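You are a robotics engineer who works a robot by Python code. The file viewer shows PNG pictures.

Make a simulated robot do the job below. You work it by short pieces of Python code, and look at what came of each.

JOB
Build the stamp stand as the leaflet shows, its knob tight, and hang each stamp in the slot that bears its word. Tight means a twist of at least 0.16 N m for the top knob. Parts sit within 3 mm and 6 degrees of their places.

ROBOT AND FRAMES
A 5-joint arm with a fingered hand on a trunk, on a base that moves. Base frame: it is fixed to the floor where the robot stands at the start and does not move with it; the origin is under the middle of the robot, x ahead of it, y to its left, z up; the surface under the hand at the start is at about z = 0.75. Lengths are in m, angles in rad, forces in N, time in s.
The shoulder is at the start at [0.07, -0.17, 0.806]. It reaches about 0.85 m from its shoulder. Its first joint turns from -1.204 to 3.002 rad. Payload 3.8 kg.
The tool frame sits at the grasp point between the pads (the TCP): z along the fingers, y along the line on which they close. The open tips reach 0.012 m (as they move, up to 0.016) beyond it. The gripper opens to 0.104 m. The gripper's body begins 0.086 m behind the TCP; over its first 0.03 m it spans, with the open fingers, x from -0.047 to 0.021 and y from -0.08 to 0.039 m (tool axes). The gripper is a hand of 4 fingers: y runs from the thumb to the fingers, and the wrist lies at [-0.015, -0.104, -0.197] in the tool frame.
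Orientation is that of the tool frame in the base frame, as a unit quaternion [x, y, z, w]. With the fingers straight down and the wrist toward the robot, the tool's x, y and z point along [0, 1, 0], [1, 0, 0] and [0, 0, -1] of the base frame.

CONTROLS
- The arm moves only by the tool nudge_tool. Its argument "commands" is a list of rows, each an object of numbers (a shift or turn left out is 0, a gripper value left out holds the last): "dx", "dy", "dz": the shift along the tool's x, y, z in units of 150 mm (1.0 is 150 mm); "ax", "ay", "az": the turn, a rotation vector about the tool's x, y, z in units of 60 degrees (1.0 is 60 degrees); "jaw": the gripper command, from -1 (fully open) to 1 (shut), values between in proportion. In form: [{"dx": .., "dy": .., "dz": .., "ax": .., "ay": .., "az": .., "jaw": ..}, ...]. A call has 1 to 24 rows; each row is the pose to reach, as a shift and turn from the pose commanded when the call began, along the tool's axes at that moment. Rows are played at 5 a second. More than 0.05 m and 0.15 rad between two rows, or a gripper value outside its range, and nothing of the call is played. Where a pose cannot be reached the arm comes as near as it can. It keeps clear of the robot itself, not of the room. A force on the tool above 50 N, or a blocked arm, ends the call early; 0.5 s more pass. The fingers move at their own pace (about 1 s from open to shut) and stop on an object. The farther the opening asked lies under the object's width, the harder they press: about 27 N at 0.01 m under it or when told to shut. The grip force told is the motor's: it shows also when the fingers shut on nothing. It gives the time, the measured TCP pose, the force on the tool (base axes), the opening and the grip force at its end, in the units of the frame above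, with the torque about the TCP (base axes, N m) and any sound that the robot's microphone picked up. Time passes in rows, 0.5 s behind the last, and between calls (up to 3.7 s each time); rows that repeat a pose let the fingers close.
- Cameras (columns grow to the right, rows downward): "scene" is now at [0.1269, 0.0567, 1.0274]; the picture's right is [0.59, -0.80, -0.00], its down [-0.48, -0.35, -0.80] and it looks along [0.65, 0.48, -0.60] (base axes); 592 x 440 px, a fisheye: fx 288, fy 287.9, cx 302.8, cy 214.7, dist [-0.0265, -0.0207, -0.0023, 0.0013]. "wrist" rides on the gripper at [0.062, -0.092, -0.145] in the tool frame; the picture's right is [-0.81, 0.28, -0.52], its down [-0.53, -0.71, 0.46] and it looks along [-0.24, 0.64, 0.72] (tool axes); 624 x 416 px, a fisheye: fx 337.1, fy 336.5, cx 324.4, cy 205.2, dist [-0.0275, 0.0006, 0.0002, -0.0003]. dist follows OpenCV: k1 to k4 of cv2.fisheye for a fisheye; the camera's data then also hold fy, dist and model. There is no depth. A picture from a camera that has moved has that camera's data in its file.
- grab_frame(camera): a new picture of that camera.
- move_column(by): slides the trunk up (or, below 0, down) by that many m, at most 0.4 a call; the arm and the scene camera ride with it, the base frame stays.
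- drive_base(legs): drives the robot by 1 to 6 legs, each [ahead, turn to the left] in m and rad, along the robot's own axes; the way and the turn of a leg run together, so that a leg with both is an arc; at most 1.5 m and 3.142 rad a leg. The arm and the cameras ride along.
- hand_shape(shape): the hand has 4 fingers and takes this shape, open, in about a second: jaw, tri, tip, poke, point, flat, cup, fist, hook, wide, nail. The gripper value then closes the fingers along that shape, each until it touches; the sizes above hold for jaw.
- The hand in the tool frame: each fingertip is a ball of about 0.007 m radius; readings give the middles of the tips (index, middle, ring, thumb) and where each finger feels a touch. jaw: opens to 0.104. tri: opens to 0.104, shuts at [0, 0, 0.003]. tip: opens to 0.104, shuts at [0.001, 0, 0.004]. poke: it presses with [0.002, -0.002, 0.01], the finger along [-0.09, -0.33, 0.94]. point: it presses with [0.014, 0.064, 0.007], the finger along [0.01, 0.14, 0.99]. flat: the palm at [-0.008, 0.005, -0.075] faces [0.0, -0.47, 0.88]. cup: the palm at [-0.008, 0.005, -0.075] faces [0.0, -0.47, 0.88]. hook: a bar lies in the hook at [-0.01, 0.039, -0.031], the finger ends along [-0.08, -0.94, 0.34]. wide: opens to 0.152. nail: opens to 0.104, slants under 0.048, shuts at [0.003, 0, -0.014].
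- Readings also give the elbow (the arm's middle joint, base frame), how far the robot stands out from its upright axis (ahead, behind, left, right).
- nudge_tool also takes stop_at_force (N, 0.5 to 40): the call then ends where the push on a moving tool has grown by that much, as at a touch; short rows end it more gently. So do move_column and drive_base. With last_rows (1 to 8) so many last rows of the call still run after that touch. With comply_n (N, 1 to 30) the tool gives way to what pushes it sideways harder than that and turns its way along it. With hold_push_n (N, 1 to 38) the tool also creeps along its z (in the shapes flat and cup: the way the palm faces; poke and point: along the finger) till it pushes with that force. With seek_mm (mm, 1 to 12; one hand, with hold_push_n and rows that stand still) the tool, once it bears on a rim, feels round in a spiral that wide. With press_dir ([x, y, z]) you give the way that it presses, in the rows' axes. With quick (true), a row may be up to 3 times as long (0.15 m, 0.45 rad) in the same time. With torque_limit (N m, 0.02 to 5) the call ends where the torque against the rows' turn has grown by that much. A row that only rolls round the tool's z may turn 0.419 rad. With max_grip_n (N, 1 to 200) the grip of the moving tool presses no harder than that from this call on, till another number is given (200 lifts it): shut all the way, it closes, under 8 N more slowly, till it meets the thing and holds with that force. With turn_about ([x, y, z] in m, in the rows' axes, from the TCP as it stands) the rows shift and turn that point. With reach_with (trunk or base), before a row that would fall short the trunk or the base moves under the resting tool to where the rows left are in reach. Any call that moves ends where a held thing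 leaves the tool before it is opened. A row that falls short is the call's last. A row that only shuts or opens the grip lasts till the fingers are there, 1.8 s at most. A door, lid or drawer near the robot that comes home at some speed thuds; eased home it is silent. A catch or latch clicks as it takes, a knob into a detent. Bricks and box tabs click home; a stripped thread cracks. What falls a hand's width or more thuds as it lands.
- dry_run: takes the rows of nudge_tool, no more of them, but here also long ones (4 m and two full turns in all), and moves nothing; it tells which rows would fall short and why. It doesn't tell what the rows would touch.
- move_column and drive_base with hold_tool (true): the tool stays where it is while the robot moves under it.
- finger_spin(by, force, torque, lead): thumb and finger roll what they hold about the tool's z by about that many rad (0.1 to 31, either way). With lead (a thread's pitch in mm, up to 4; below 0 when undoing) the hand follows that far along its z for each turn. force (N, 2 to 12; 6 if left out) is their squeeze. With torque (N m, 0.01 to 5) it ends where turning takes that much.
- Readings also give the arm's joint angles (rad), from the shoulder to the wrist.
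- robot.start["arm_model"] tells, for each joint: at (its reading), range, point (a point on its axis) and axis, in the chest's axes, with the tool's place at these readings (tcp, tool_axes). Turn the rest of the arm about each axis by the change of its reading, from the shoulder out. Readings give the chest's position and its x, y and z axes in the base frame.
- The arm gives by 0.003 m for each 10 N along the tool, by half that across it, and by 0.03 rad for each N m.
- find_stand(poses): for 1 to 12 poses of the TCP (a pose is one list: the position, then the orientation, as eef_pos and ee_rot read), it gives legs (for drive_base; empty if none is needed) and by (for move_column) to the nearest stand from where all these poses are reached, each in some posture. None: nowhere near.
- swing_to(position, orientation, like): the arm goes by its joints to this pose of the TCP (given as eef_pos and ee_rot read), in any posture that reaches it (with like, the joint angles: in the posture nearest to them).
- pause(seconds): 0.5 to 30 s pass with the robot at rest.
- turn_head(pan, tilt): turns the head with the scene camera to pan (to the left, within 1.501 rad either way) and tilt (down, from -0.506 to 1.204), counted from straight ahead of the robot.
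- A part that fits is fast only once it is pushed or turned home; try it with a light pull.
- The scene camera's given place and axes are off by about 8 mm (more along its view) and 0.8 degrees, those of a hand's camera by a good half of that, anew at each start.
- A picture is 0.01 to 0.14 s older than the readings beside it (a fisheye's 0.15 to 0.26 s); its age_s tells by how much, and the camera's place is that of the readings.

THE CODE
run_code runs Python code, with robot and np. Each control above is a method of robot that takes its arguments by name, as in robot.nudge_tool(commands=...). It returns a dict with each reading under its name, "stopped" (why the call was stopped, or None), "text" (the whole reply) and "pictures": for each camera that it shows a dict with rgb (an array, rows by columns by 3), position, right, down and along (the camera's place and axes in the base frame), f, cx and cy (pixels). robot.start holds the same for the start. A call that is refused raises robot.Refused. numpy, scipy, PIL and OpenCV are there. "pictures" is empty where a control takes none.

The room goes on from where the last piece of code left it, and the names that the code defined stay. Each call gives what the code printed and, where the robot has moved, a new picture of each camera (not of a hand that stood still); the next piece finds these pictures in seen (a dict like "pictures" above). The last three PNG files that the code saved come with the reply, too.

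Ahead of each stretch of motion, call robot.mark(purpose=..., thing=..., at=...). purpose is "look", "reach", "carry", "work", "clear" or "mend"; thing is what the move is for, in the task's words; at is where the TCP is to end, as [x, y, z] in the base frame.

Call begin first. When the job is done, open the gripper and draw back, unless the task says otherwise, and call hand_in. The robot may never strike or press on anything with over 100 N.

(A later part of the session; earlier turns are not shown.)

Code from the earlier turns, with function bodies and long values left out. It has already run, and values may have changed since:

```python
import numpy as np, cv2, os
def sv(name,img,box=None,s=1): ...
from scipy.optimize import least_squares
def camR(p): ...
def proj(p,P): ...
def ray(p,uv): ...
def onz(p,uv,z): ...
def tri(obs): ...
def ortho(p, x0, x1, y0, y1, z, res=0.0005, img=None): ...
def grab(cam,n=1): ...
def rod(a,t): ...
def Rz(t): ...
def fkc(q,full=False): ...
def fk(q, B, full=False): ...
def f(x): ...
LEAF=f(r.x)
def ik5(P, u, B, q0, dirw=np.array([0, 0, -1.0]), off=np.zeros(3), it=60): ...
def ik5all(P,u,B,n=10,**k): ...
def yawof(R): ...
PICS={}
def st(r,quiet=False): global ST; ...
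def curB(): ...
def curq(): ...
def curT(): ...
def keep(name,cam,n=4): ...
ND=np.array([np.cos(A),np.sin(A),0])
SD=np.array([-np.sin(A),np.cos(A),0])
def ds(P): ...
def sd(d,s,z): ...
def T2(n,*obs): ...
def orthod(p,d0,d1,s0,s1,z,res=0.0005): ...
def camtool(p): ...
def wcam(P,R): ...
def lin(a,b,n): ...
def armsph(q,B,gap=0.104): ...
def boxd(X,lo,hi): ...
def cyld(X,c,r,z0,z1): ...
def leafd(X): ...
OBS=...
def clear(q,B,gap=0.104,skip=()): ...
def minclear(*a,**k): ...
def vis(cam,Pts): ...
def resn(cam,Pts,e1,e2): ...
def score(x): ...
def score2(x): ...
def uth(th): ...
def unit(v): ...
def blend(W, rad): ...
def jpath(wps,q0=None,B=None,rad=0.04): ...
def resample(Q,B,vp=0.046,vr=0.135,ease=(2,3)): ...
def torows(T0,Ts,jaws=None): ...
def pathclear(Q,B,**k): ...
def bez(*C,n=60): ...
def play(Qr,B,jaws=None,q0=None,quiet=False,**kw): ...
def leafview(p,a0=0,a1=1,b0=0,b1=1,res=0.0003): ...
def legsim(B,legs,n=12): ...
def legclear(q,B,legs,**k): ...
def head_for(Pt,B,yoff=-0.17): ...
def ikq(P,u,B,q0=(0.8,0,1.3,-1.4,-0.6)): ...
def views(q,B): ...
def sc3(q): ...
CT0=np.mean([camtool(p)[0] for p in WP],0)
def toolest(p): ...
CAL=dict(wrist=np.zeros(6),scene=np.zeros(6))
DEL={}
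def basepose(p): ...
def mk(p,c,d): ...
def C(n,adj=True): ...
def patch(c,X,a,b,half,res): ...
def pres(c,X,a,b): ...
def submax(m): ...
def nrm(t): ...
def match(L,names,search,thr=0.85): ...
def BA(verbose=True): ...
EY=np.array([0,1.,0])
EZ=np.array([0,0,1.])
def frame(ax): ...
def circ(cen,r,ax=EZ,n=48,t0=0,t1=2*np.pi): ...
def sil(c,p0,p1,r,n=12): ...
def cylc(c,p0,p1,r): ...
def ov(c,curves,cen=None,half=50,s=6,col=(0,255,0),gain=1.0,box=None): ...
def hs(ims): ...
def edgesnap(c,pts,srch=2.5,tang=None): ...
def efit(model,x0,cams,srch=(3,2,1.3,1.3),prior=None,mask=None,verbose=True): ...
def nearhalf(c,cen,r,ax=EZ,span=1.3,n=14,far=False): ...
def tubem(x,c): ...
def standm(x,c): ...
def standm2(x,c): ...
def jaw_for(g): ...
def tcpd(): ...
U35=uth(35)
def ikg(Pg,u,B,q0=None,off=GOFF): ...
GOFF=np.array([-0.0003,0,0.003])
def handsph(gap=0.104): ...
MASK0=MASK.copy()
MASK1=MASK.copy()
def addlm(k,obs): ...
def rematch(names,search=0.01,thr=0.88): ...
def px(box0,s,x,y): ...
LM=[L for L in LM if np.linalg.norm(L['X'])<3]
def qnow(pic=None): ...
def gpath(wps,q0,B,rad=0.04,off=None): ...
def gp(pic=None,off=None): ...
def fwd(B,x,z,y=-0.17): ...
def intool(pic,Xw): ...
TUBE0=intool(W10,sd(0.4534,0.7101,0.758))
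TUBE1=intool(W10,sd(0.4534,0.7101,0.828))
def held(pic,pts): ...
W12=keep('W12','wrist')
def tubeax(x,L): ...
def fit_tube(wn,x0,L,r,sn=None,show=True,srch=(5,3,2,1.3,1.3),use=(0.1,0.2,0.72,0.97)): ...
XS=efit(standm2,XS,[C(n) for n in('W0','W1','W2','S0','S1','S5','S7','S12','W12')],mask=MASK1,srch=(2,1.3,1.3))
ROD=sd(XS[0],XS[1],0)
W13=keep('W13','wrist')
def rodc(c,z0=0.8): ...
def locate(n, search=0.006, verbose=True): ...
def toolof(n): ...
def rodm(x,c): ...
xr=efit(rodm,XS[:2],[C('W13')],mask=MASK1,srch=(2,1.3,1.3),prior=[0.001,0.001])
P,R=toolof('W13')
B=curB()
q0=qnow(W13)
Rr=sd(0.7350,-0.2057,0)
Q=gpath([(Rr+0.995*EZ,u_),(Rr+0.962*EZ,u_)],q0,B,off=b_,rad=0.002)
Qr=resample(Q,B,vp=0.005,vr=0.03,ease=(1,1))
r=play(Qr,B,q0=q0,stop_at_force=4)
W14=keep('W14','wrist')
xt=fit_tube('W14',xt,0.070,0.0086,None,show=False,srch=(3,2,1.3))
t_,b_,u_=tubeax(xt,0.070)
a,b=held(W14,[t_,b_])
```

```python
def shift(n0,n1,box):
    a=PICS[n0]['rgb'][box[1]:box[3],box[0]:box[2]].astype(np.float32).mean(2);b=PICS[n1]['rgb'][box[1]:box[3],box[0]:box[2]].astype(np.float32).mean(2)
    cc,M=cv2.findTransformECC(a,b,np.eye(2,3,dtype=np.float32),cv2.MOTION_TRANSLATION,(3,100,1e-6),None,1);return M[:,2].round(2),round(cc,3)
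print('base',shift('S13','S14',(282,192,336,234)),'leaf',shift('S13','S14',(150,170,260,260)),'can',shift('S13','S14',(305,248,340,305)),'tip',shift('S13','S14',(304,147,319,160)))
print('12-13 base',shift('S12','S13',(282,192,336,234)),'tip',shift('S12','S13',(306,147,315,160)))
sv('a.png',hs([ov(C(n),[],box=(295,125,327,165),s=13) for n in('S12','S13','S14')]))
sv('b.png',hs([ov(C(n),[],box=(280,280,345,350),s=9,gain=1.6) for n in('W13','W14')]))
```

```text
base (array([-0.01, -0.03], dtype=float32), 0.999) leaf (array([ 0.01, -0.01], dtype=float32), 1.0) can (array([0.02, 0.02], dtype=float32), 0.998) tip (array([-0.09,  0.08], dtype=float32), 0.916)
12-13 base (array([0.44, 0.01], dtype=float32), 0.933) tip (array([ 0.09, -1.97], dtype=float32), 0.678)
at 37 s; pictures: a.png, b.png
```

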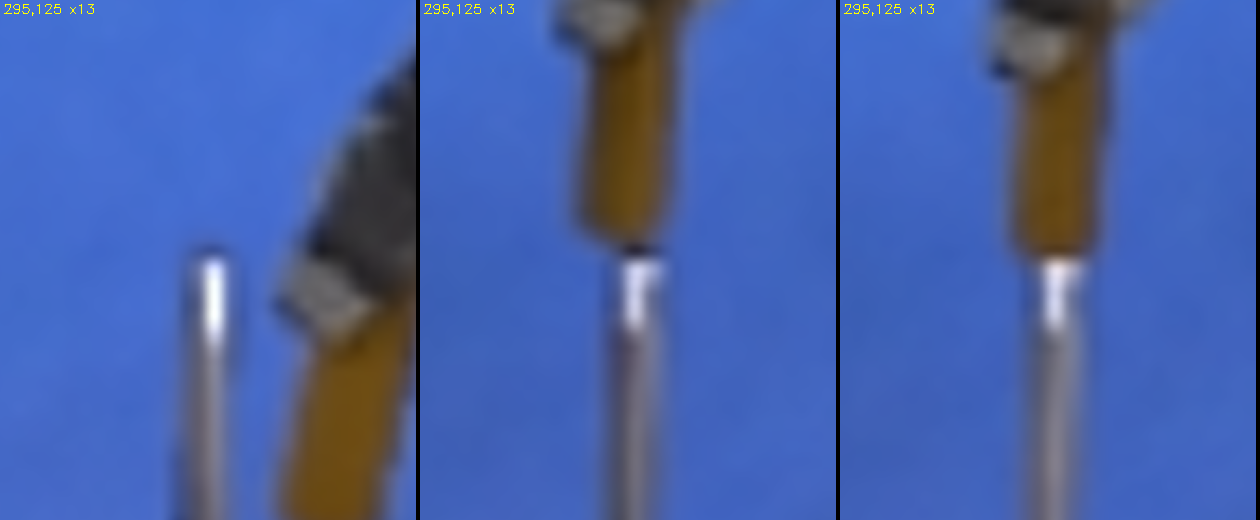

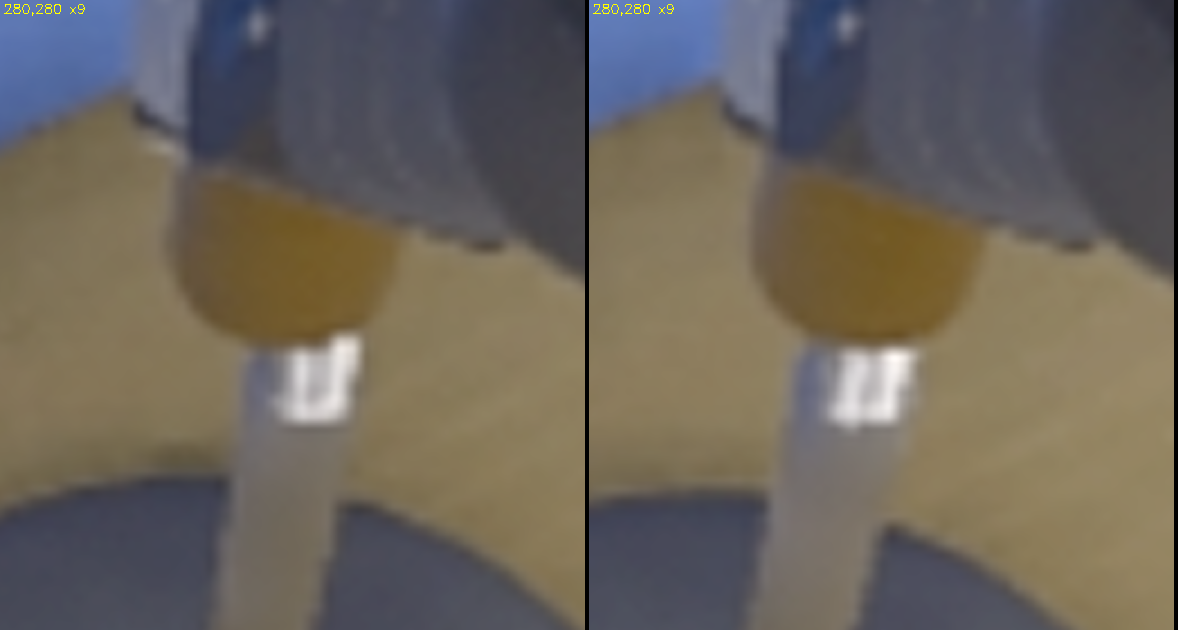

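```python
def rodm(x,c):
    o=sd(x[0],x[1],0);return [nearhalf(c,o+XS[2]*EZ,XS[3],far=True,span=2.0,n=50)]+sil(c,o+0.88*EZ,o+0.965*EZ,0.0048,20)
for n in('W12','W13','W14'):
    xr=efit(rodm,XS[:2],[C(n,False)],mask=MASK1,srch=(3,2,1.3,1.3));P,R=toolest(PICS[n]);print(n,'rod',xr,'tool',ds(P),'eef',ds(PICS[n]['T'][0]),'fk',ds(fk(PICS[n]['q'],PICS[n]['B'])[0]),'cam',ds(PICS[n]['position']-R@CT0),PICS[n]['age_s'])
Wb=keep('W14b','wrist');print(np.abs(Wb['rgb'].astype(float)-W14['rgb']).mean(),Wb['position'],W14['position'])
sv('a.png',hs([ov(C(n,False),rodm(XS,C(n))+rodc(C(n),0.97)+[LEAF[2]],box=(235,290,365,416),s=5,gain=1.6) for n in('W13','W14')]))
sv('b.png',hs([ov(C(n),rodc(C(n),0.96),ROD+0.982*EZ,half=16,s=14) for n in('W0','W12','S12')]))
```

```text
fit [ 0.7352 -0.205 ] n 67 med 0.15
W12 rod [ 0.7352 -0.205 ] tool [ 0.616  -0.1755  1.0719] eef [ 0.6165 -0.1755  1.0713] fk [ 0.6158 -0.1755  1.0721] cam [ 0.6167 -0.1763  1.0721] 0.223
fit [ 0.736  -0.2064] n 67 med 0.28
W13 rod [ 0.736  -0.2064] tool [ 0.7372 -0.2058  1.0543] eef [ 0.7371 -0.2064  1.0534] fk [ 0.7372 -0.2053  1.0549] cam [ 0.7393 -0.2059  1.0542] 0.235
fit [ 0.7328 -0.2053] n 71 med 0.21
W14 rod [ 0.7328 -0.2053] tool [ 0.7366 -0.2061  1.0484] eef [ 0.7369 -0.2064  1.0477] fk [ 0.7364 -0.206   1.0481] cam [ 0.7377 -0.2065  1.0495] 0.22
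1.3869986850756082 [0.6733 0.0547 1.202 ] [0.6733 0.0547 1.202 ]
at 37 s; pictures: a.png, b.png
```

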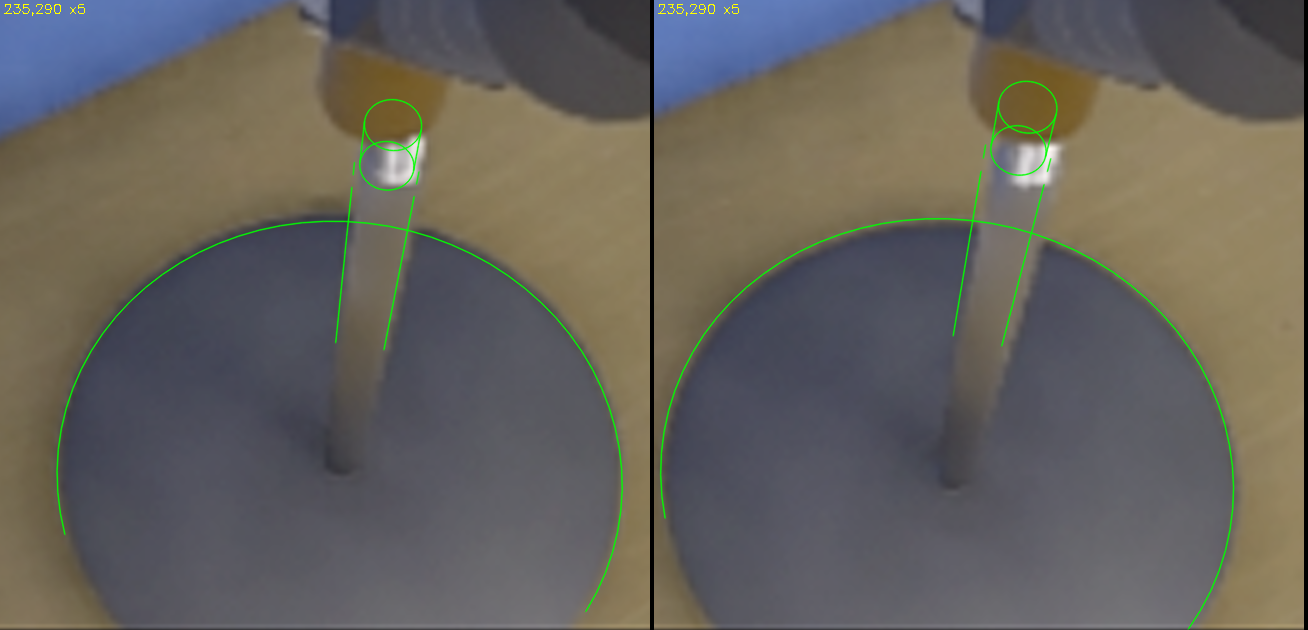

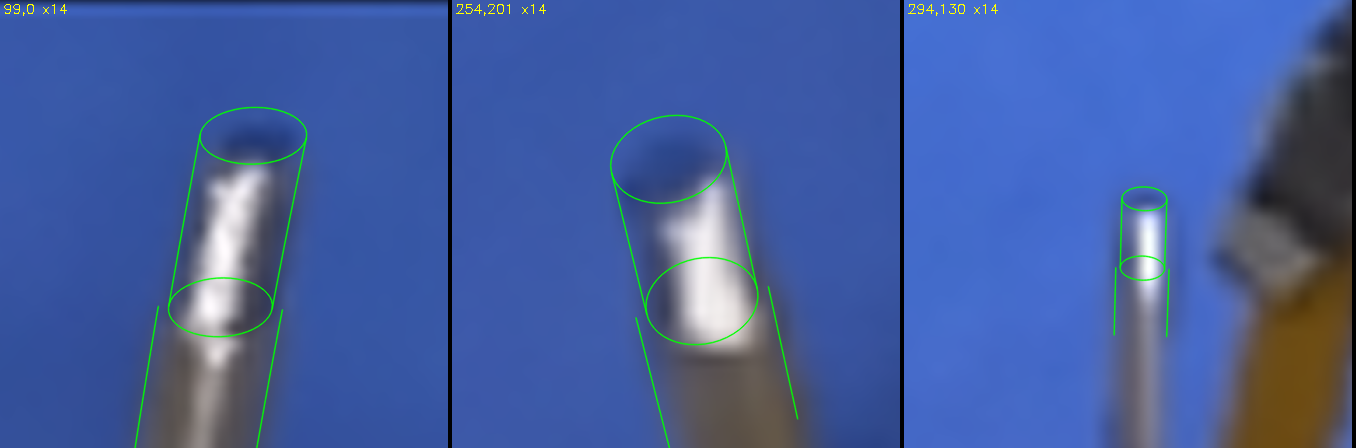

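```python
def tubeax(x,L,above):
    ax=unit([-np.sin(x[2]),x[3],np.cos(x[2])]);lat=unit(np.cross(EY,ax));g=GOFF+x[0]*lat+x[1]*EY
    return g-above*ax,g+(L-above)*ax,ax
def fit_tube(wn,x0,L,above,show=True,srch=(3,2,1.3,1.3),gain=1.4):
    pic=PICS[wn];P,R=toolest(pic);cw=C(wn,False)
    def model(x,c):
        t,b,ax=tubeax(x,L,above);t=P+R@t;b=P+R@b;ax=R@ax;r=x[4]
        return [circ(t,r,ax,40)]+sil(c,t+ax*L*0.03,t+ax*L*0.15,r,6)+sil(c,t+ax*L*0.87,t+ax*L*0.98,r,6)+[nearhalf(c,b,r,ax,1.4,24)]
    x=efit(model,x0,[cw],srch=srch,prior=[0.002,0.002,0.15,0.1,0.0005]);t,b,ax=tubeax(x,L,above)
    print('theta',np.degrees(x[2]).round(1),'side',np.degrees(x[3]).round(1),'top',ds(P+R@t),'bottom',ds(P+R@b))
    if show:sv('a.png',ov(cw,model(x,cw),half=60,s=5,gain=gain))
    return x
ab=(GOFF-TUBE1)@unit(TUBE0-TUBE1);print(ab)
x10=fit_tube('W10',[0,-0.0015,0.61,0,0.0086],0.070,ab,False)
xt=fit_tube('W14',[-0.002,-0.001,0.44,-0.05,0.0086],0.070,ab)
```

```text
0.014935785736535137
fit [ 0.0001 -0.0019  0.6078 -0.0021  0.0089] n 83 med 0.22
theta 34.8 side -0.1 top [0.453  0.7101 0.828 ] bottom [0.4528 0.7104 0.758 ]
fit [-0.0021 -0.0013  0.441  -0.0286  0.0087] n 81 med 0.19
theta 25.3 side -1.6 top [ 0.7346 -0.2059  1.0604] bottom [ 0.7366 -0.2066  0.9904]
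at 37 s; pictures: a.png
```

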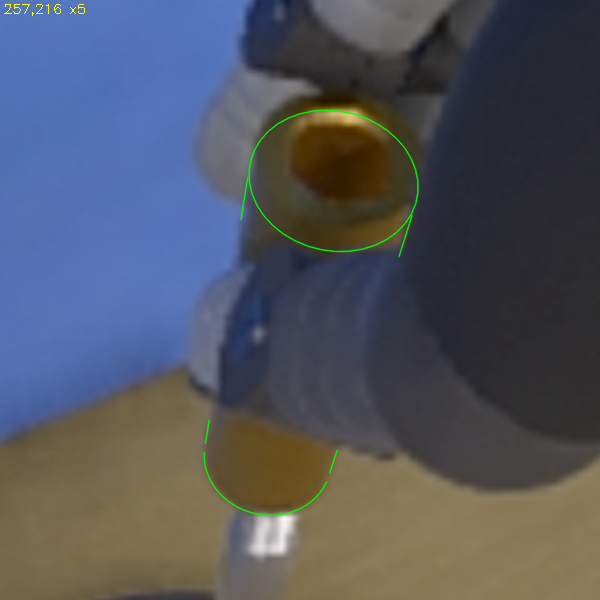

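```python
xt=fit_tube('W14',[-0.001,0.0008,0.44,-0.085,0.0087],0.070,ab)
print(ST['touch'],ST['fingertips'])
```

```text
fit [-0.0019  0.0009  0.4446 -0.0707  0.0088] n 84 med 0.14
theta 25.5 side -4.1 top [ 0.7368 -0.2077  1.0605] bottom [ 0.7366 -0.2066  0.9905]
[[0.0057, 0.0038, 0.0015], [-0.0076, 0.0057, 0.0038], None, [0.0, -0.0101, 0.003]] [[0.009, 0.0065, 0.0035], [-0.0086, 0.01, 0.0032], [-0.0249, -0.0038, -0.0662], [0.0, -0.015, 0.0033]]
at 37 s; pictures: a.png
```

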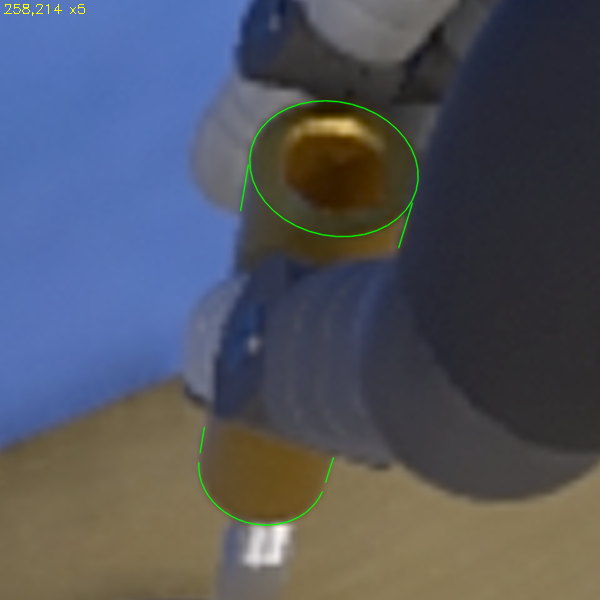

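```python
t_,b_,u_=tubeax(np.array([-0.0019,-0.0003,0.4446,-0.065]),0.070,0.0165)
robot.mark(purpose='mend',thing='brass tube',at=[float(v) for v in ROD+1.017*EZ])
B=curB();q0=qnow(W14);b0=gp(W14,b_);print(ds(b0));Rr=b0+sd(-0.0031,0.0009,0);Rr[2]=0
Q=gpath([(Rr+(b0[2]+0.0012)*EZ,u_),(Rr+0.962*EZ,u_)],q0,B,off=b_,rad=0.0005);Qr=np.vstack([ikg(Rr+(b0[2]+0.001)*EZ,u_,B,q0,b_)]*2+[ikg(Rr+z*EZ,u_,B,q0,b_) for z in np.arange(b0[2]-0.003,0.961,-0.005)]);print(len(Qr))
r=play(Qr,B,q0=q0,stop_at_force=4);print(r['touch'],r.get('mean force'))
W15=keep('W15','wrist');S15=keep('S15','scene')
a,b=held(W15,[t_,b_]);print(ds(a),ds(b),XS[:2])
sv('a.png',hs([ov(c,cylc(c,a,b,0.0086)+rodc(c),b,half=hf,s=s) for c,hf,s in((C('W15',False),65,5),(C('S15'),22,15))]))
```

```text
[ 0.7359 -0.206   0.992 ]
8
t 38.9 stop None p [0.7607, 0.0142, 1.019] F [-0.6, 0.3, -1.7] T [-0.03, 0.01, 0.0] gap 0.0077 gf 11.7 q [ 0.969  0.042  1.374 -1.527  0.66 ] B [0.0135 0.1339 0.0596 1.1761]
[[0.006, 0.0042, 0.0017], [-0.0083, 0.0066, 0.0039], None, [-0.0016, -0.0106, 0.0032]] None
[ 0.7324 -0.2047  1.0334] [ 0.732  -0.2045  0.9634] [ 0.7344 -0.2048]
at 39 s; pictures: scene, wrist, a.png
```

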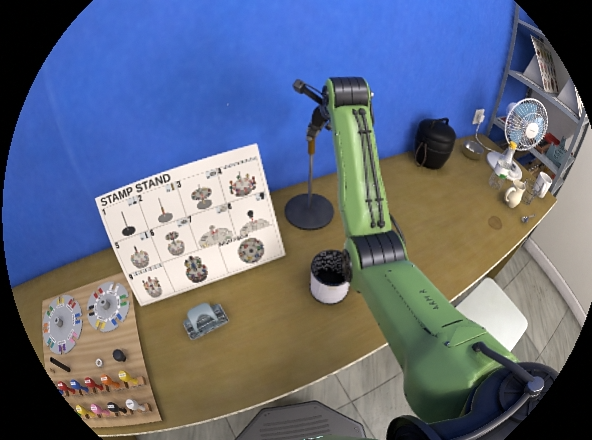

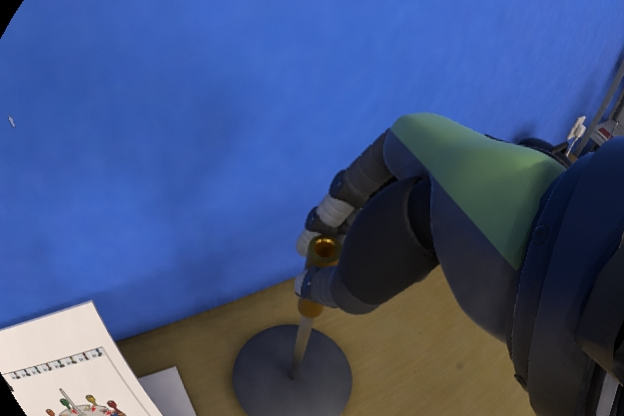

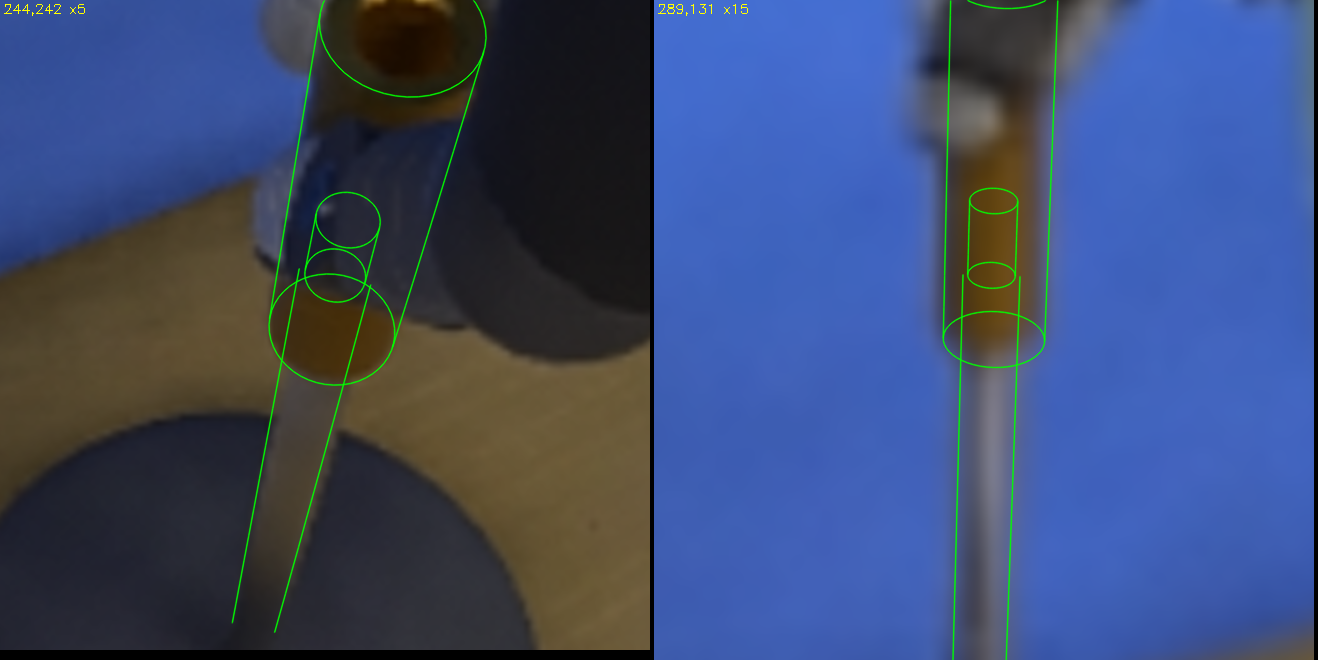

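```python
robot.mark(purpose='carry',thing='brass tube',at=[float(v) for v in ROD+0.813*EZ])
g_=t_+0.0165*u_;u2=unit([-np.sin(np.radians(31)),-0.05,np.cos(np.radians(31))])
B=curB();q0=qnow(W15);g0=gp(W15,g_);Rr=sd(0.7332,-0.2050,0)
Q=gpath([(Rr+0.975*EZ,u_),(Rr+0.93*EZ,u2)],q0,B,off=g_,rad=0.01);Qr=resample(Q,B,vp=0.02,ease=(2,2));print(len(Qr),pathclear(Q,B,gap=0.015))
r=play(Qr,B,q0=q0,max_grip_n=8);print(r['touch'])
W16=keep('W16','wrist');S16=keep('S16','scene')
sv('a.png',hs([ov(c,rodc(c),ROD+0.95*EZ,half=hf,s=s,gain=1.4) for c,hf,s in((C('W16',False),110,3),(C('S16'),33,10))]))
```

```text
6 {'can': 0.073, 'rod': 0.002}
t 40.6 stop None p [0.7621, 0.0134, 0.933] F [-1.9, 0.5, -1.0] T [-0.02, 0.02, -0.01] gap 0.0087 gf 8.4 q [ 0.785  0.047  1.375 -1.309  0.792] B [0.0132 0.1339 0.0597 1.1761]
[[0.0057, 0.0023, 0.0022], [-0.0074, 0.0058, 0.0022], None, [-0.0021, -0.0113, 0.0032]]
at 41 s; pictures: scene, wrist, a.png
```

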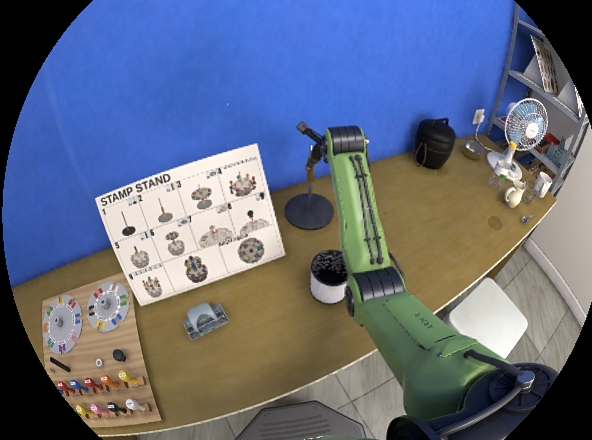

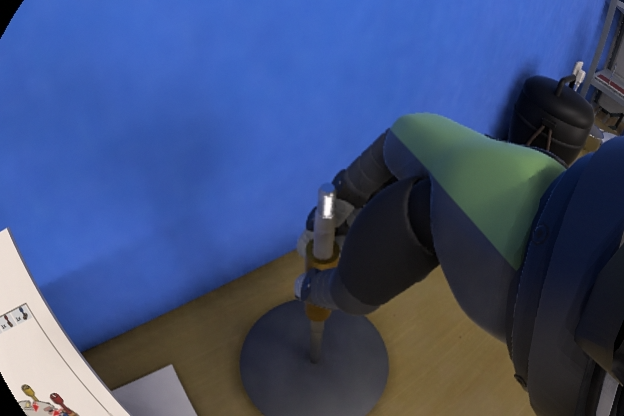

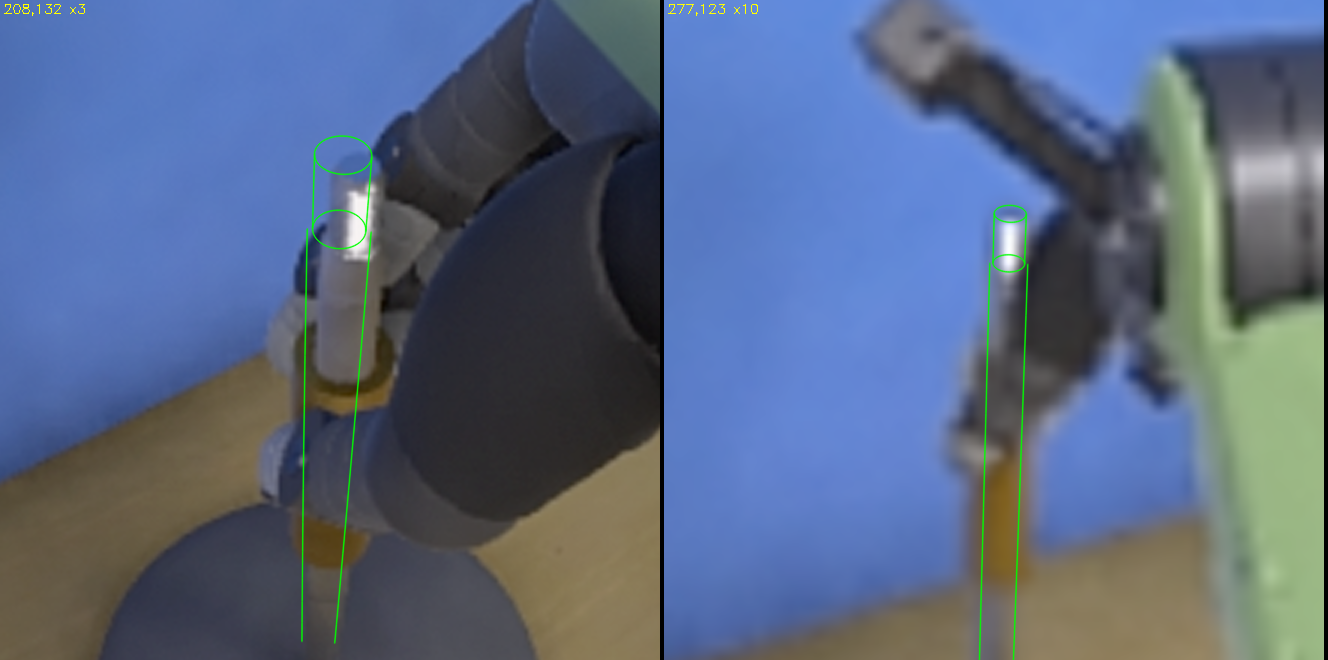

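```python
def canm(x,c):
    return [circ(sd(x[0],x[1],x[2]),x[3],n=40)]
XC=efit(canm,[0.475,-0.137,0.84,0.045],[C(n) for n in('S0','S1','S12','S16','W1')],mask=MASK0,srch=(4,3,2,1.5))
sv('a.png',hs([ov(C(n),canm(XC,None),half=35,s=4) for n in('S0','S1','S16','W1')]))
B=curB();q0=qnow(W16);Rr=sd(0.7327,-0.2055,0)
Q=gpath([(Rr+0.90*EZ,u2),(Rr+0.8105*EZ,u2)],q0,B,off=g_,rad=0.01);print(pathclear(Q,B,gap=0.015),Q[-1],ds(fk(Q[-1],B,True)[2]))
```

```text
fit [ 0.4762 -0.1375  0.8428  0.048 ] n 182 med 0.21
{'desk': 0.042, 'leaf': 0.064, 'can': 0.03, 'rod': 0.001} [ 0.6537  0.0442  1.1771 -0.9735  0.7942] [[ 0.0962  0.0108  1.1762]
 [ 0.0803 -0.0565  1.1762]
 [ 0.3006 -0.1239  0.925 ]
 [ 0.5732 -0.1942  0.9694]
 [ 0.6132 -0.2061  0.9335]]
at 41 s; pictures: a.png
```

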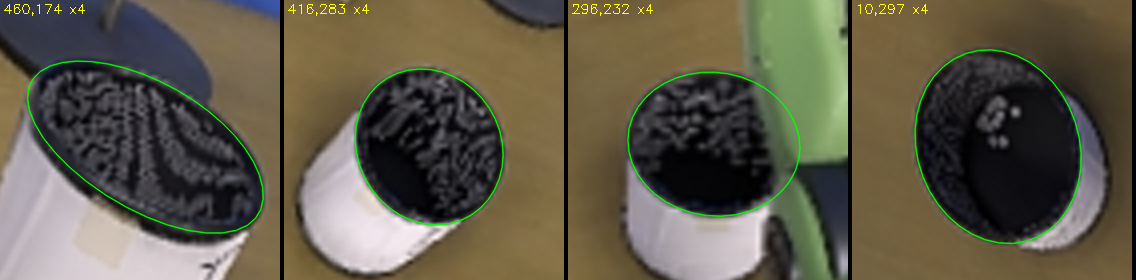

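```python
OBS['can']=lambda X:cyld(X,XC[:2],0.049,0.75,0.845)
Qr=resample(Q,B,vp=0.025,ease=(2,4));print(len(Qr))
r=play(Qr,B,q0=q0);print(r['touch'])
W17=keep('W17','wrist');S17=keep('S17','scene')
def discm(x,c):
    o=sd(x[0],x[1],0);cs=[circ(o+x[2]*EZ,x[3],n=90)]
    return cs+sil(c,o+(x[2]+0.004)*EZ,o+(x[4]-0.003)*EZ,x[5],8)+[circ(o+x[4]*EZ,x[5],n=24),nearhalf(c,o+x[2]*EZ,x[5],n=8)]
XL_=efit(discm,[0.607,0.657,0.761,0.101,0.791,0.012],[C(n) for n in('W5','W6','W7','W8','W11','S0','S1','S4','S12')],mask=MASK0|MASK1)
XU_=efit(discm,[0.628,0.458,0.761,0.079,0.791,0.012],[C(n) for n in('W5','W6','W7','W11','S0','S1','S4','S12')],mask=MASK0|MASK1)
sv('a.png',np.vstack([hs([ov(C('W5'),discm(x,C('W5')),sd(x[0],x[1],0.775),half=60,s=4),ov(C('S0'),discm(x,C('S0')),sd(x[0],x[1],0.775),half=40,s=6)]) for x in(XL_,XU_)]))
```

```text
7
t 42.3 stop None p [0.7612, 0.0136, 0.8191] F [-1.1, 0.3, 7.8] T [-0.03, 0.02, 0.05] gap 0.0113 gf 8.5 q [ 0.654  0.044  1.19  -0.977  0.796] B [0.0119 0.1331 0.0594 1.1755]
[[0.0065, 0.0028, 0.0009], [-0.0072, 0.0048, 0.0032], None, [0.0, -0.0097, 0.0025]]
fit [0.6092 0.6579 0.7594 0.1022 0.7921 0.0133] n 769 med 0.25
fit [0.6267 0.4554 0.7592 0.0797 0.7958 0.0129] n 746 med 0.21
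at 42 s; pictures: scene, wrist, a.png
```

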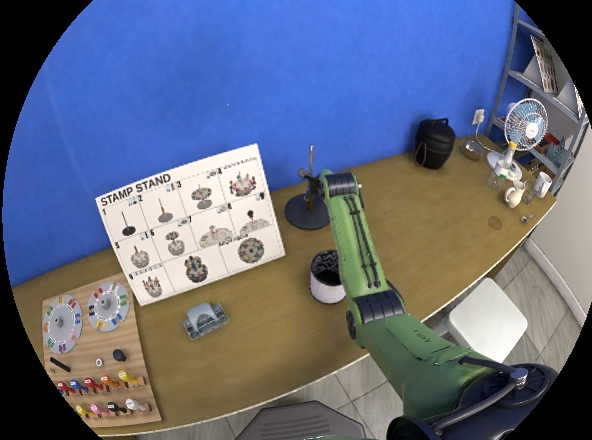

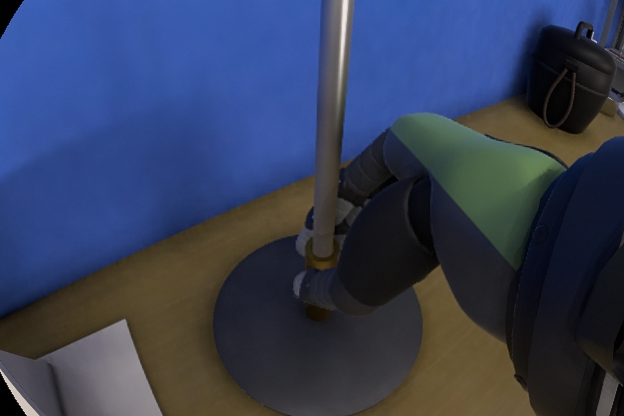

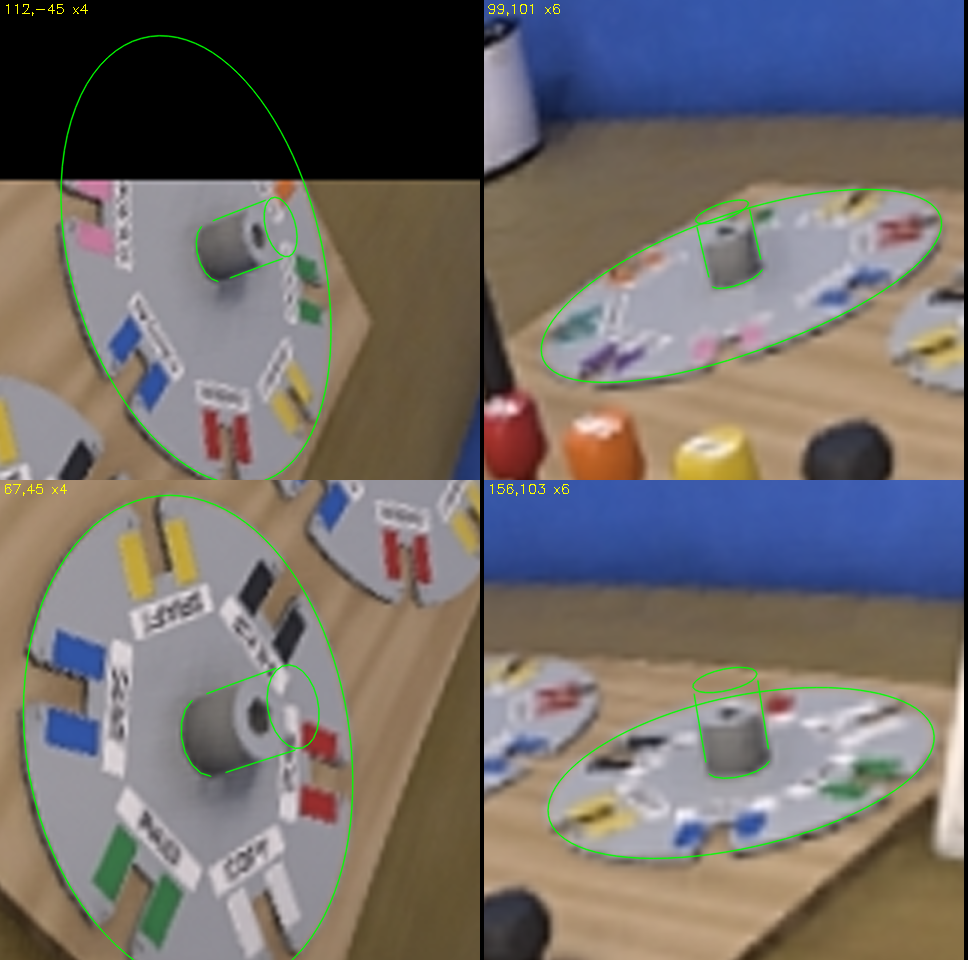

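```python
c=C('W17',False)
def basem(x,c):
    o=sd(x[0],x[1],0);return [circ(o+x[2]*EZ,0.0752,n=80)]+sil(c,o+0.85*EZ,o+0.94*EZ,x[3],20)
xb=efit(basem,[0.7327,-0.2055,0.758,0.0045],[c,C('W16',False)],mask=MASK1)
o=sd(xb[0],xb[1],0)
sv('b.png',ov(c,cylc(c,o+0.760*EZ,o+0.830*EZ,0.0087)+basem(xb,c),box=(200,200,440,416),s=4,gain=1.6))
def hubm(x,c):
    o=sd(x[0],x[1],0);return sil(c,o+(x[2]+0.003)*EZ,o+(x[3]-0.002)*EZ,x[4],8)+[nearhalf(c,o+x[3]*EZ,x[4],n=12),nearhalf(c,o+x[2]*EZ,x[4],n=8),circ(o+x[3]*EZ,x[5],n=16)]
HL=efit(hubm,[0.609,0.658,0.760,0.784,0.0125,0.0055],[C(n) for n in('W5','W6','S0','S1','S4','S12')],mask=MASK0|MASK1,srch=(2,1.3,1.3))
HU=efit(hubm,[0.6267,0.4554,0.760,0.784,0.0125,0.0055],[C(n) for n in('W5','W6','W11','S0','S1','S4','S12')],mask=MASK0,srch=(2,1.3,1.3))
sv('a.png',hs([ov(C(n),hubm(x,C(n)),sd(x[0],x[1],0.775),half=20,s=8) for x in(HL,HU) for n in('W5','W6')]))
```

```text
fit [ 0.7327 -0.2059  0.7545  0.0041] n 126 med 0.4
fit [0.6098 0.6587 0.7582 0.781  0.0129 0.005 ] n 297 med 0.2
fit [0.6266 0.4552 0.7589 0.7818 0.0127 0.0052] n 313 med 0.19
at 42 s; pictures: b.png, a.png
```

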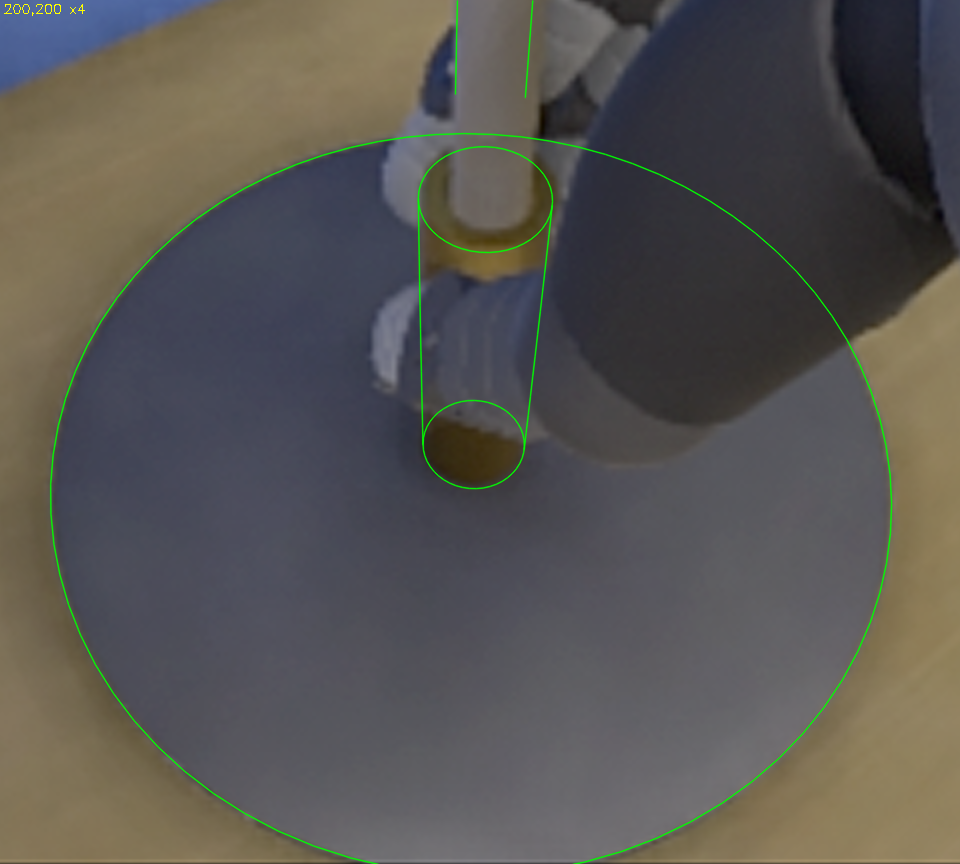

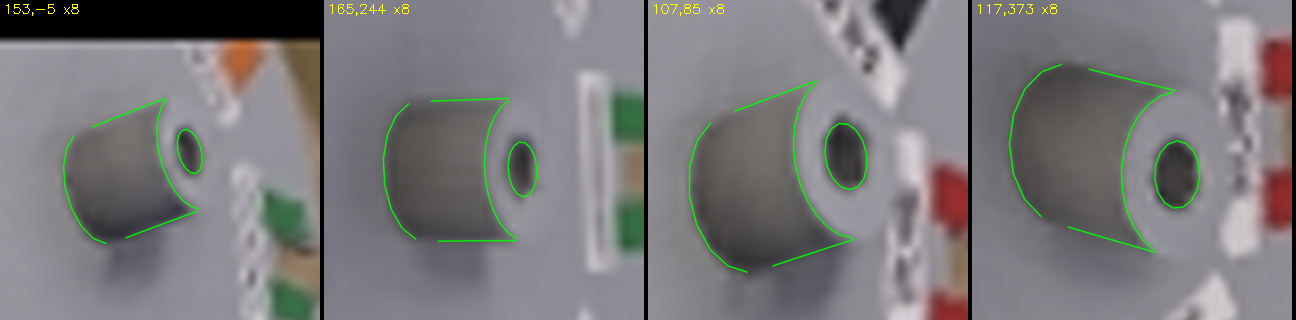

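```python
def xh(R): v=R[:,0].copy();v[2]=0;return unit(v)
B=curB();q0=qnow(W17);P,R=fk(q0,B);g0=P+R@GOFF
HUBL=sd(0.6097,0.6585,0.772);hL,xL=head_for(HUBL,B);print(hL,xL)
for x,z in((0.58,1.0),(0.56,0.97),(0.54,0.95),(0.6,1.02)):
    q=ikg(fwd(B,x,z),U35,B,q0);print(x,z,q,legclear(q,B,[[0,hL-B[2]]],gap=0.045))
BL=B.copy();BL[2]=hL;q=ikg(HUBL,U35,BL,q0);print(q,clear(q,BL,gap=0.045))
Q=gpath([(g0-0.045*xh(R)+0.02*EZ,u2),(fwd(B,0.66,0.90),U35),(fwd(B,0.57,0.99),U35)],q0,B,rad=0.04);Qr=resample(Q,B);print(len(Qr),pathclear(Q,B,gap=0.045))
```

```text
1.2743174581870635 0.7552616841776573
0.58 1.0 [ 0.5745  0.0919  2.1649 -1.8864  0.9633] {'leaf': 0.052, 'punch': 0.046, 'can': 0.07}
0.56 0.97 [ 0.4575  0.0976  2.2302 -1.8354  0.9772] {'desk': 0.074, 'leaf': 0.054, 'punch': 0.047}
0.54 0.95 [ 0.3647  0.1038  2.291  -1.804   0.9896] {'desk': 0.059, 'leaf': 0.062, 'punch': 0.056}
0.6 1.02 [ 0.6602  0.0868  2.0877 -1.8941  0.9519] {'leaf': 0.045, 'punch': 0.054, 'can': 0.068}
[ 0.69    0.0513  0.9691 -0.8028  0.9135] {'desk': np.float64(0.003165127192016899), 'wall': np.float64(0.1884983792040499), 'leaf': np.float64(0.153084117913762), 'punch': np.float64(0.07976212361475435), 'can': np.float64(0.3185431685044821), 'rod': np.float64(0.5236049183290852), 'stamps': np.float64(0.04899427457951954), 'tubes': np.float64(0.08502927543399857)}
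8 {'desk': 0.049, 'leaf': 0.067, 'can': 0.048, 'rod': 0.016}
at 42 s; pictures: none, as the robot has not moved
```

```python
Q=gpath([(g0-0.045*xh(R)+0.02*EZ,u2),(fwd(B,0.66,0.90),U35),(fwd(B,0.56,0.97),U35)],q0,B,rad=0.04);Qr=np.vstack([q0,resample(Q,B)])
robot.mark(purpose='clear',thing='brass tube',at=[float(v) for v in fwd(B,0.56,0.97)])
r=play(Qr,B,[jaw_for(0.045)]*len(Qr),q0=q0)
W18=keep('W18','wrist');S18=keep('S18','scene')
robot.mark(purpose='reach',thing='large disc',at=[float(v) for v in HUBL])
print(legclear(curq(),curB(),[[0,hL-curB()[2]]],gap=0.045))
r=st(robot.drive_base(legs=[[0,float(hL-curB()[2])]]))
r=st(robot.hand_shape(shape='tip'));print(r['fingertips'])
W19=keep('W19','wrist');S19=keep('S19','scene')
sv('a.png',hs([ov(C('W18'),cylc(C('W18'),o+0.760*EZ,o+0.830*EZ,0.0087),half=60,s=5,gain=1.5),ov(C('S18'),cylc(C('S18'),o+0.760*EZ,o+0.830*EZ,0.0087),half=30,s=10,gain=1.5)]))
```

```text
t 46.5 stop None p [0.581, -0.0044, 0.9661] F [-0.2, 0.2, -0.3] T [0.0, -0.01, 0.03] gap 0.0454 gf 0.0 q [ 0.443  0.098  2.224 -1.822  0.974] B [0.0142 0.1335 0.0596 1.1758]
{'desk': 0.071, 'leaf': 0.049, 'punch': 0.046}
t 50.0 stop None p [0.3305, 0.6247, 0.9659] F [-0.5, -0.6, 0.4] T [0.04, -0.03, 0.01] gap 0.0454 gf 0.1 q [ 0.442  0.099  2.224 -1.82   0.974] B [0.0144 0.1335 1.2955 1.1758]
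t 50.9 stop None p [0.3309, 0.6244, 0.9659] F [0.4, 1.8, -0.2] T [0.02, 0.01, -0.05] gap 0.0934 gf 0.0 q [ 0.442  0.099  2.224 -1.82   0.974] B [0.0143 0.1336 1.2944 1.1758]
[[-0.0002, 0.0571, 0.0032], [-0.009, -0.0042, -0.0462], [-0.0254, -0.0074, -0.0564], [0.0, -0.0592, 0.0023]]
at 55 s; pictures: scene, wrist, a.png
```

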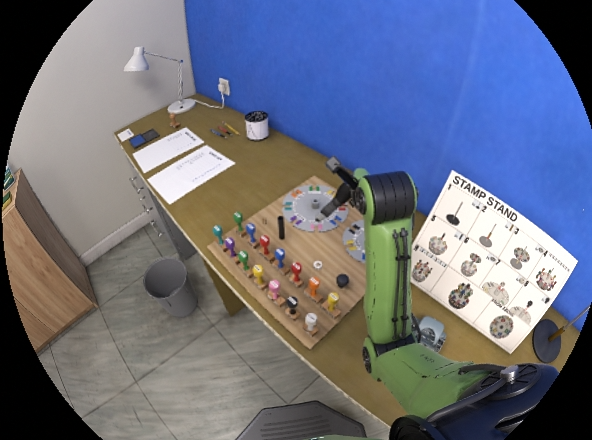

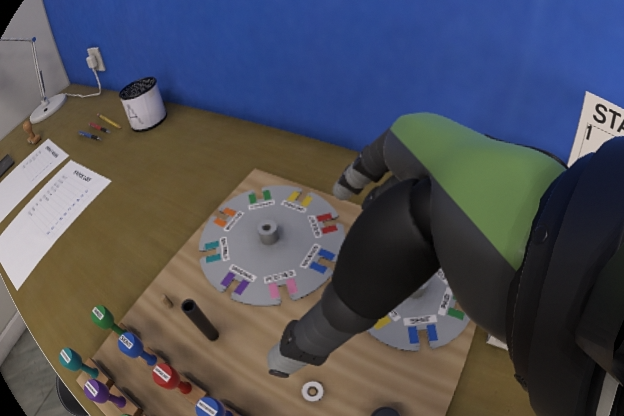

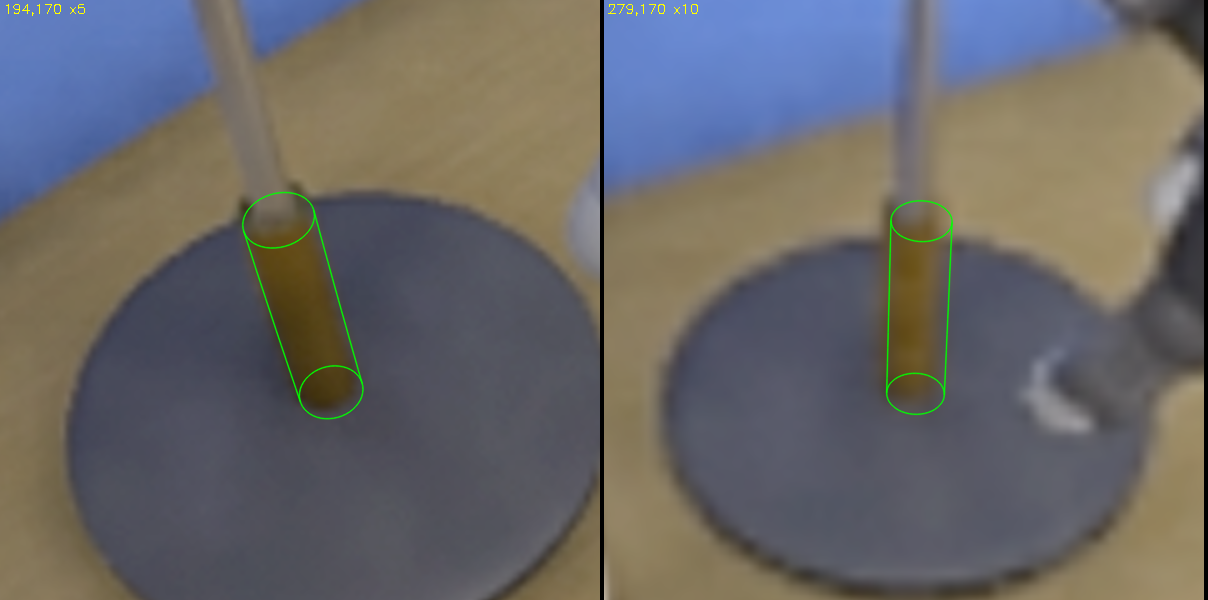

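```python
MASK=MASK0|MASK1
rematch(['W18','S18','W19','S19'],0.006)
for i in range(8):
    t=np.radians(2+45*i);X=sd(0.6095+0.074*np.cos(t),0.658+0.074*np.sin(t),0.7605)
    L=dict(X=X,a=ND,b=SD,half=0.018,ref='W19',k='discL');match(L,['W5','W6','W7','W8','W11','S1','S4','S19'],0.005,0.88)
    if len(L['obs'])>2:LM.append(L)
BA(False);print({n:(DEL[n]*1e3).round(1).tolist() for n in('W18','W19') if n in DEL})
print(np.array([ds(L['X']) for L in LM if L['k']=='discL']))
HL=efit(hubm,HL,[C(n) for n in('W5','W6','W19','S0','S1','S19')],mask=MASK0,srch=(2,1.3,1.3))
def handsph_tip(gap=0.104):
    h=gap/2+0.007;L=[np.r_[p,r] for p,r in zip(lin([0,h,0.003],[0.004,0.5*h+0.028,-0.032],4),(0.008,0.009,0.01,0.011))]+[np.r_[0.006,0.038,-0.06,0.013]]
    for x in(-0.009,-0.026):L+=[[x,-0.005,-0.048,0.009],[x-0.002,0.012,-0.038,0.01],[x-0.002,0.03,-0.043,0.011],[x-0.002,0.038,-0.06,0.013]]
    L+=[np.r_[p,r] for p,r in zip(lin([0,-h,0.002],[0,-(0.4*h+0.028),-0.05],5),(0.008,0.01,0.012,0.013,0.016))]
    L+=[[-0.012,0.015,-0.09,0.036],[-0.012,-0.04,-0.095,0.038],[-0.014,-0.05,-0.13,0.045],[-0.015,-0.08,-0.165,0.048],[-0.015,-0.104,-0.197,0.05],[0.062,-0.092,-0.145,0.03]]
    return np.array(L,float)
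handsph_tri=handsph;handsph=handsph_tip
GOFF=np.array([0.0005,-0.001,0.003])
HUBL=sd(HL[0],HL[1],0.7725);B=curB();q0=qnow(W19)
Q=gpath([(HUBL+0.09*EZ-0.03*unit(HUBL-fwd(B,0,0.7725)),U35),(HUBL+0.03*EZ,U35)],q0,B,rad=0.05);Qr=resample(Q,B);print(len(Qr),pathclear(Q,B,gap=0.07),Q[-1])
jw=[jaw_for(g) for g in np.maximum(np.linspace(0.09,0.02,len(Qr)),0.048)]
r=play(Qr,B,jw,q0=q0);print(r['fingertips'])
W20=keep('W20','wrist');S20=keep('S20','scene');locate('W20')
c=C('W20');P,R=toolof('W20');print(ds(P+R@GOFF),ds(HUBL))
sv('a.png',ov(c,hubm(HL,c)+[P+R@np.array(t) for t in r['fingertips']],box=(230,190,400,380),s=5))
sv('b.png',orthod(c,0.5,0.72,0.55,0.77,0.7605,0.00022))
```

```text
cost 425.81188789556336 1980 wrist [ 2.4  3.5 -1.4  1.4  1.2 -3. ] [0.4 0.3 0.6 0.6 0.5 0.5] scene [  2.5  -4.4   9.2 -13.2   3.   -8.7] [0.4 0.5 0.5 0.5 0.5 0.5]
{'W18': [-0.9, 0.6, 1.9, 1.2, 0.4, -0.3], 'W19': [0.2, -0.4, -0.2, -1.1, -0.0, -1.0]}
[[0.6847 0.6611 0.7588]
 [0.6614 0.7133 0.7585]
 [0.6072 0.7322 0.7595]
 [0.5555 0.7082 0.7598]
 [0.5356 0.655  0.7601]
 [0.5591 0.6035 0.7602]
 [0.6128 0.5841 0.7593]
 [0.6642 0.6075 0.7595]]
fit [0.6092 0.6579 0.759  0.7817 0.0128 0.005 ] n 299 med 0.2
8 {'desk': 0.037, 'punch': 0.058, 'stamps': 0.057, 'tubes': 0.078} [ 0.6714  0.0741  1.102  -0.9186  0.938 ]
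t 59.3 stop None p [0.3948, 0.805, 0.8054] F [-0.5, -0.1, 0.5] T [-0.06, -0.01, -0.02] gap 0.0474 gf 0.2 q [ 0.675  0.073  1.1   -0.92   0.939] B [0.0143 0.1336 1.2946 1.1758]
[[-0.0001, 0.0301, 0.0047], [-0.0076, -0.0038, -0.0478], [-0.0251, -0.0071, -0.0547], [0.0001, -0.0317, 0.0027]]
W20 3 marks [ 0.1  0.1  0.2 -0.3  0.1 -0.4]
[0.6082 0.6594 0.8034] [0.6092 0.6579 0.7725]
at 59 s; pictures: scene, wrist, a.png, b.png
```

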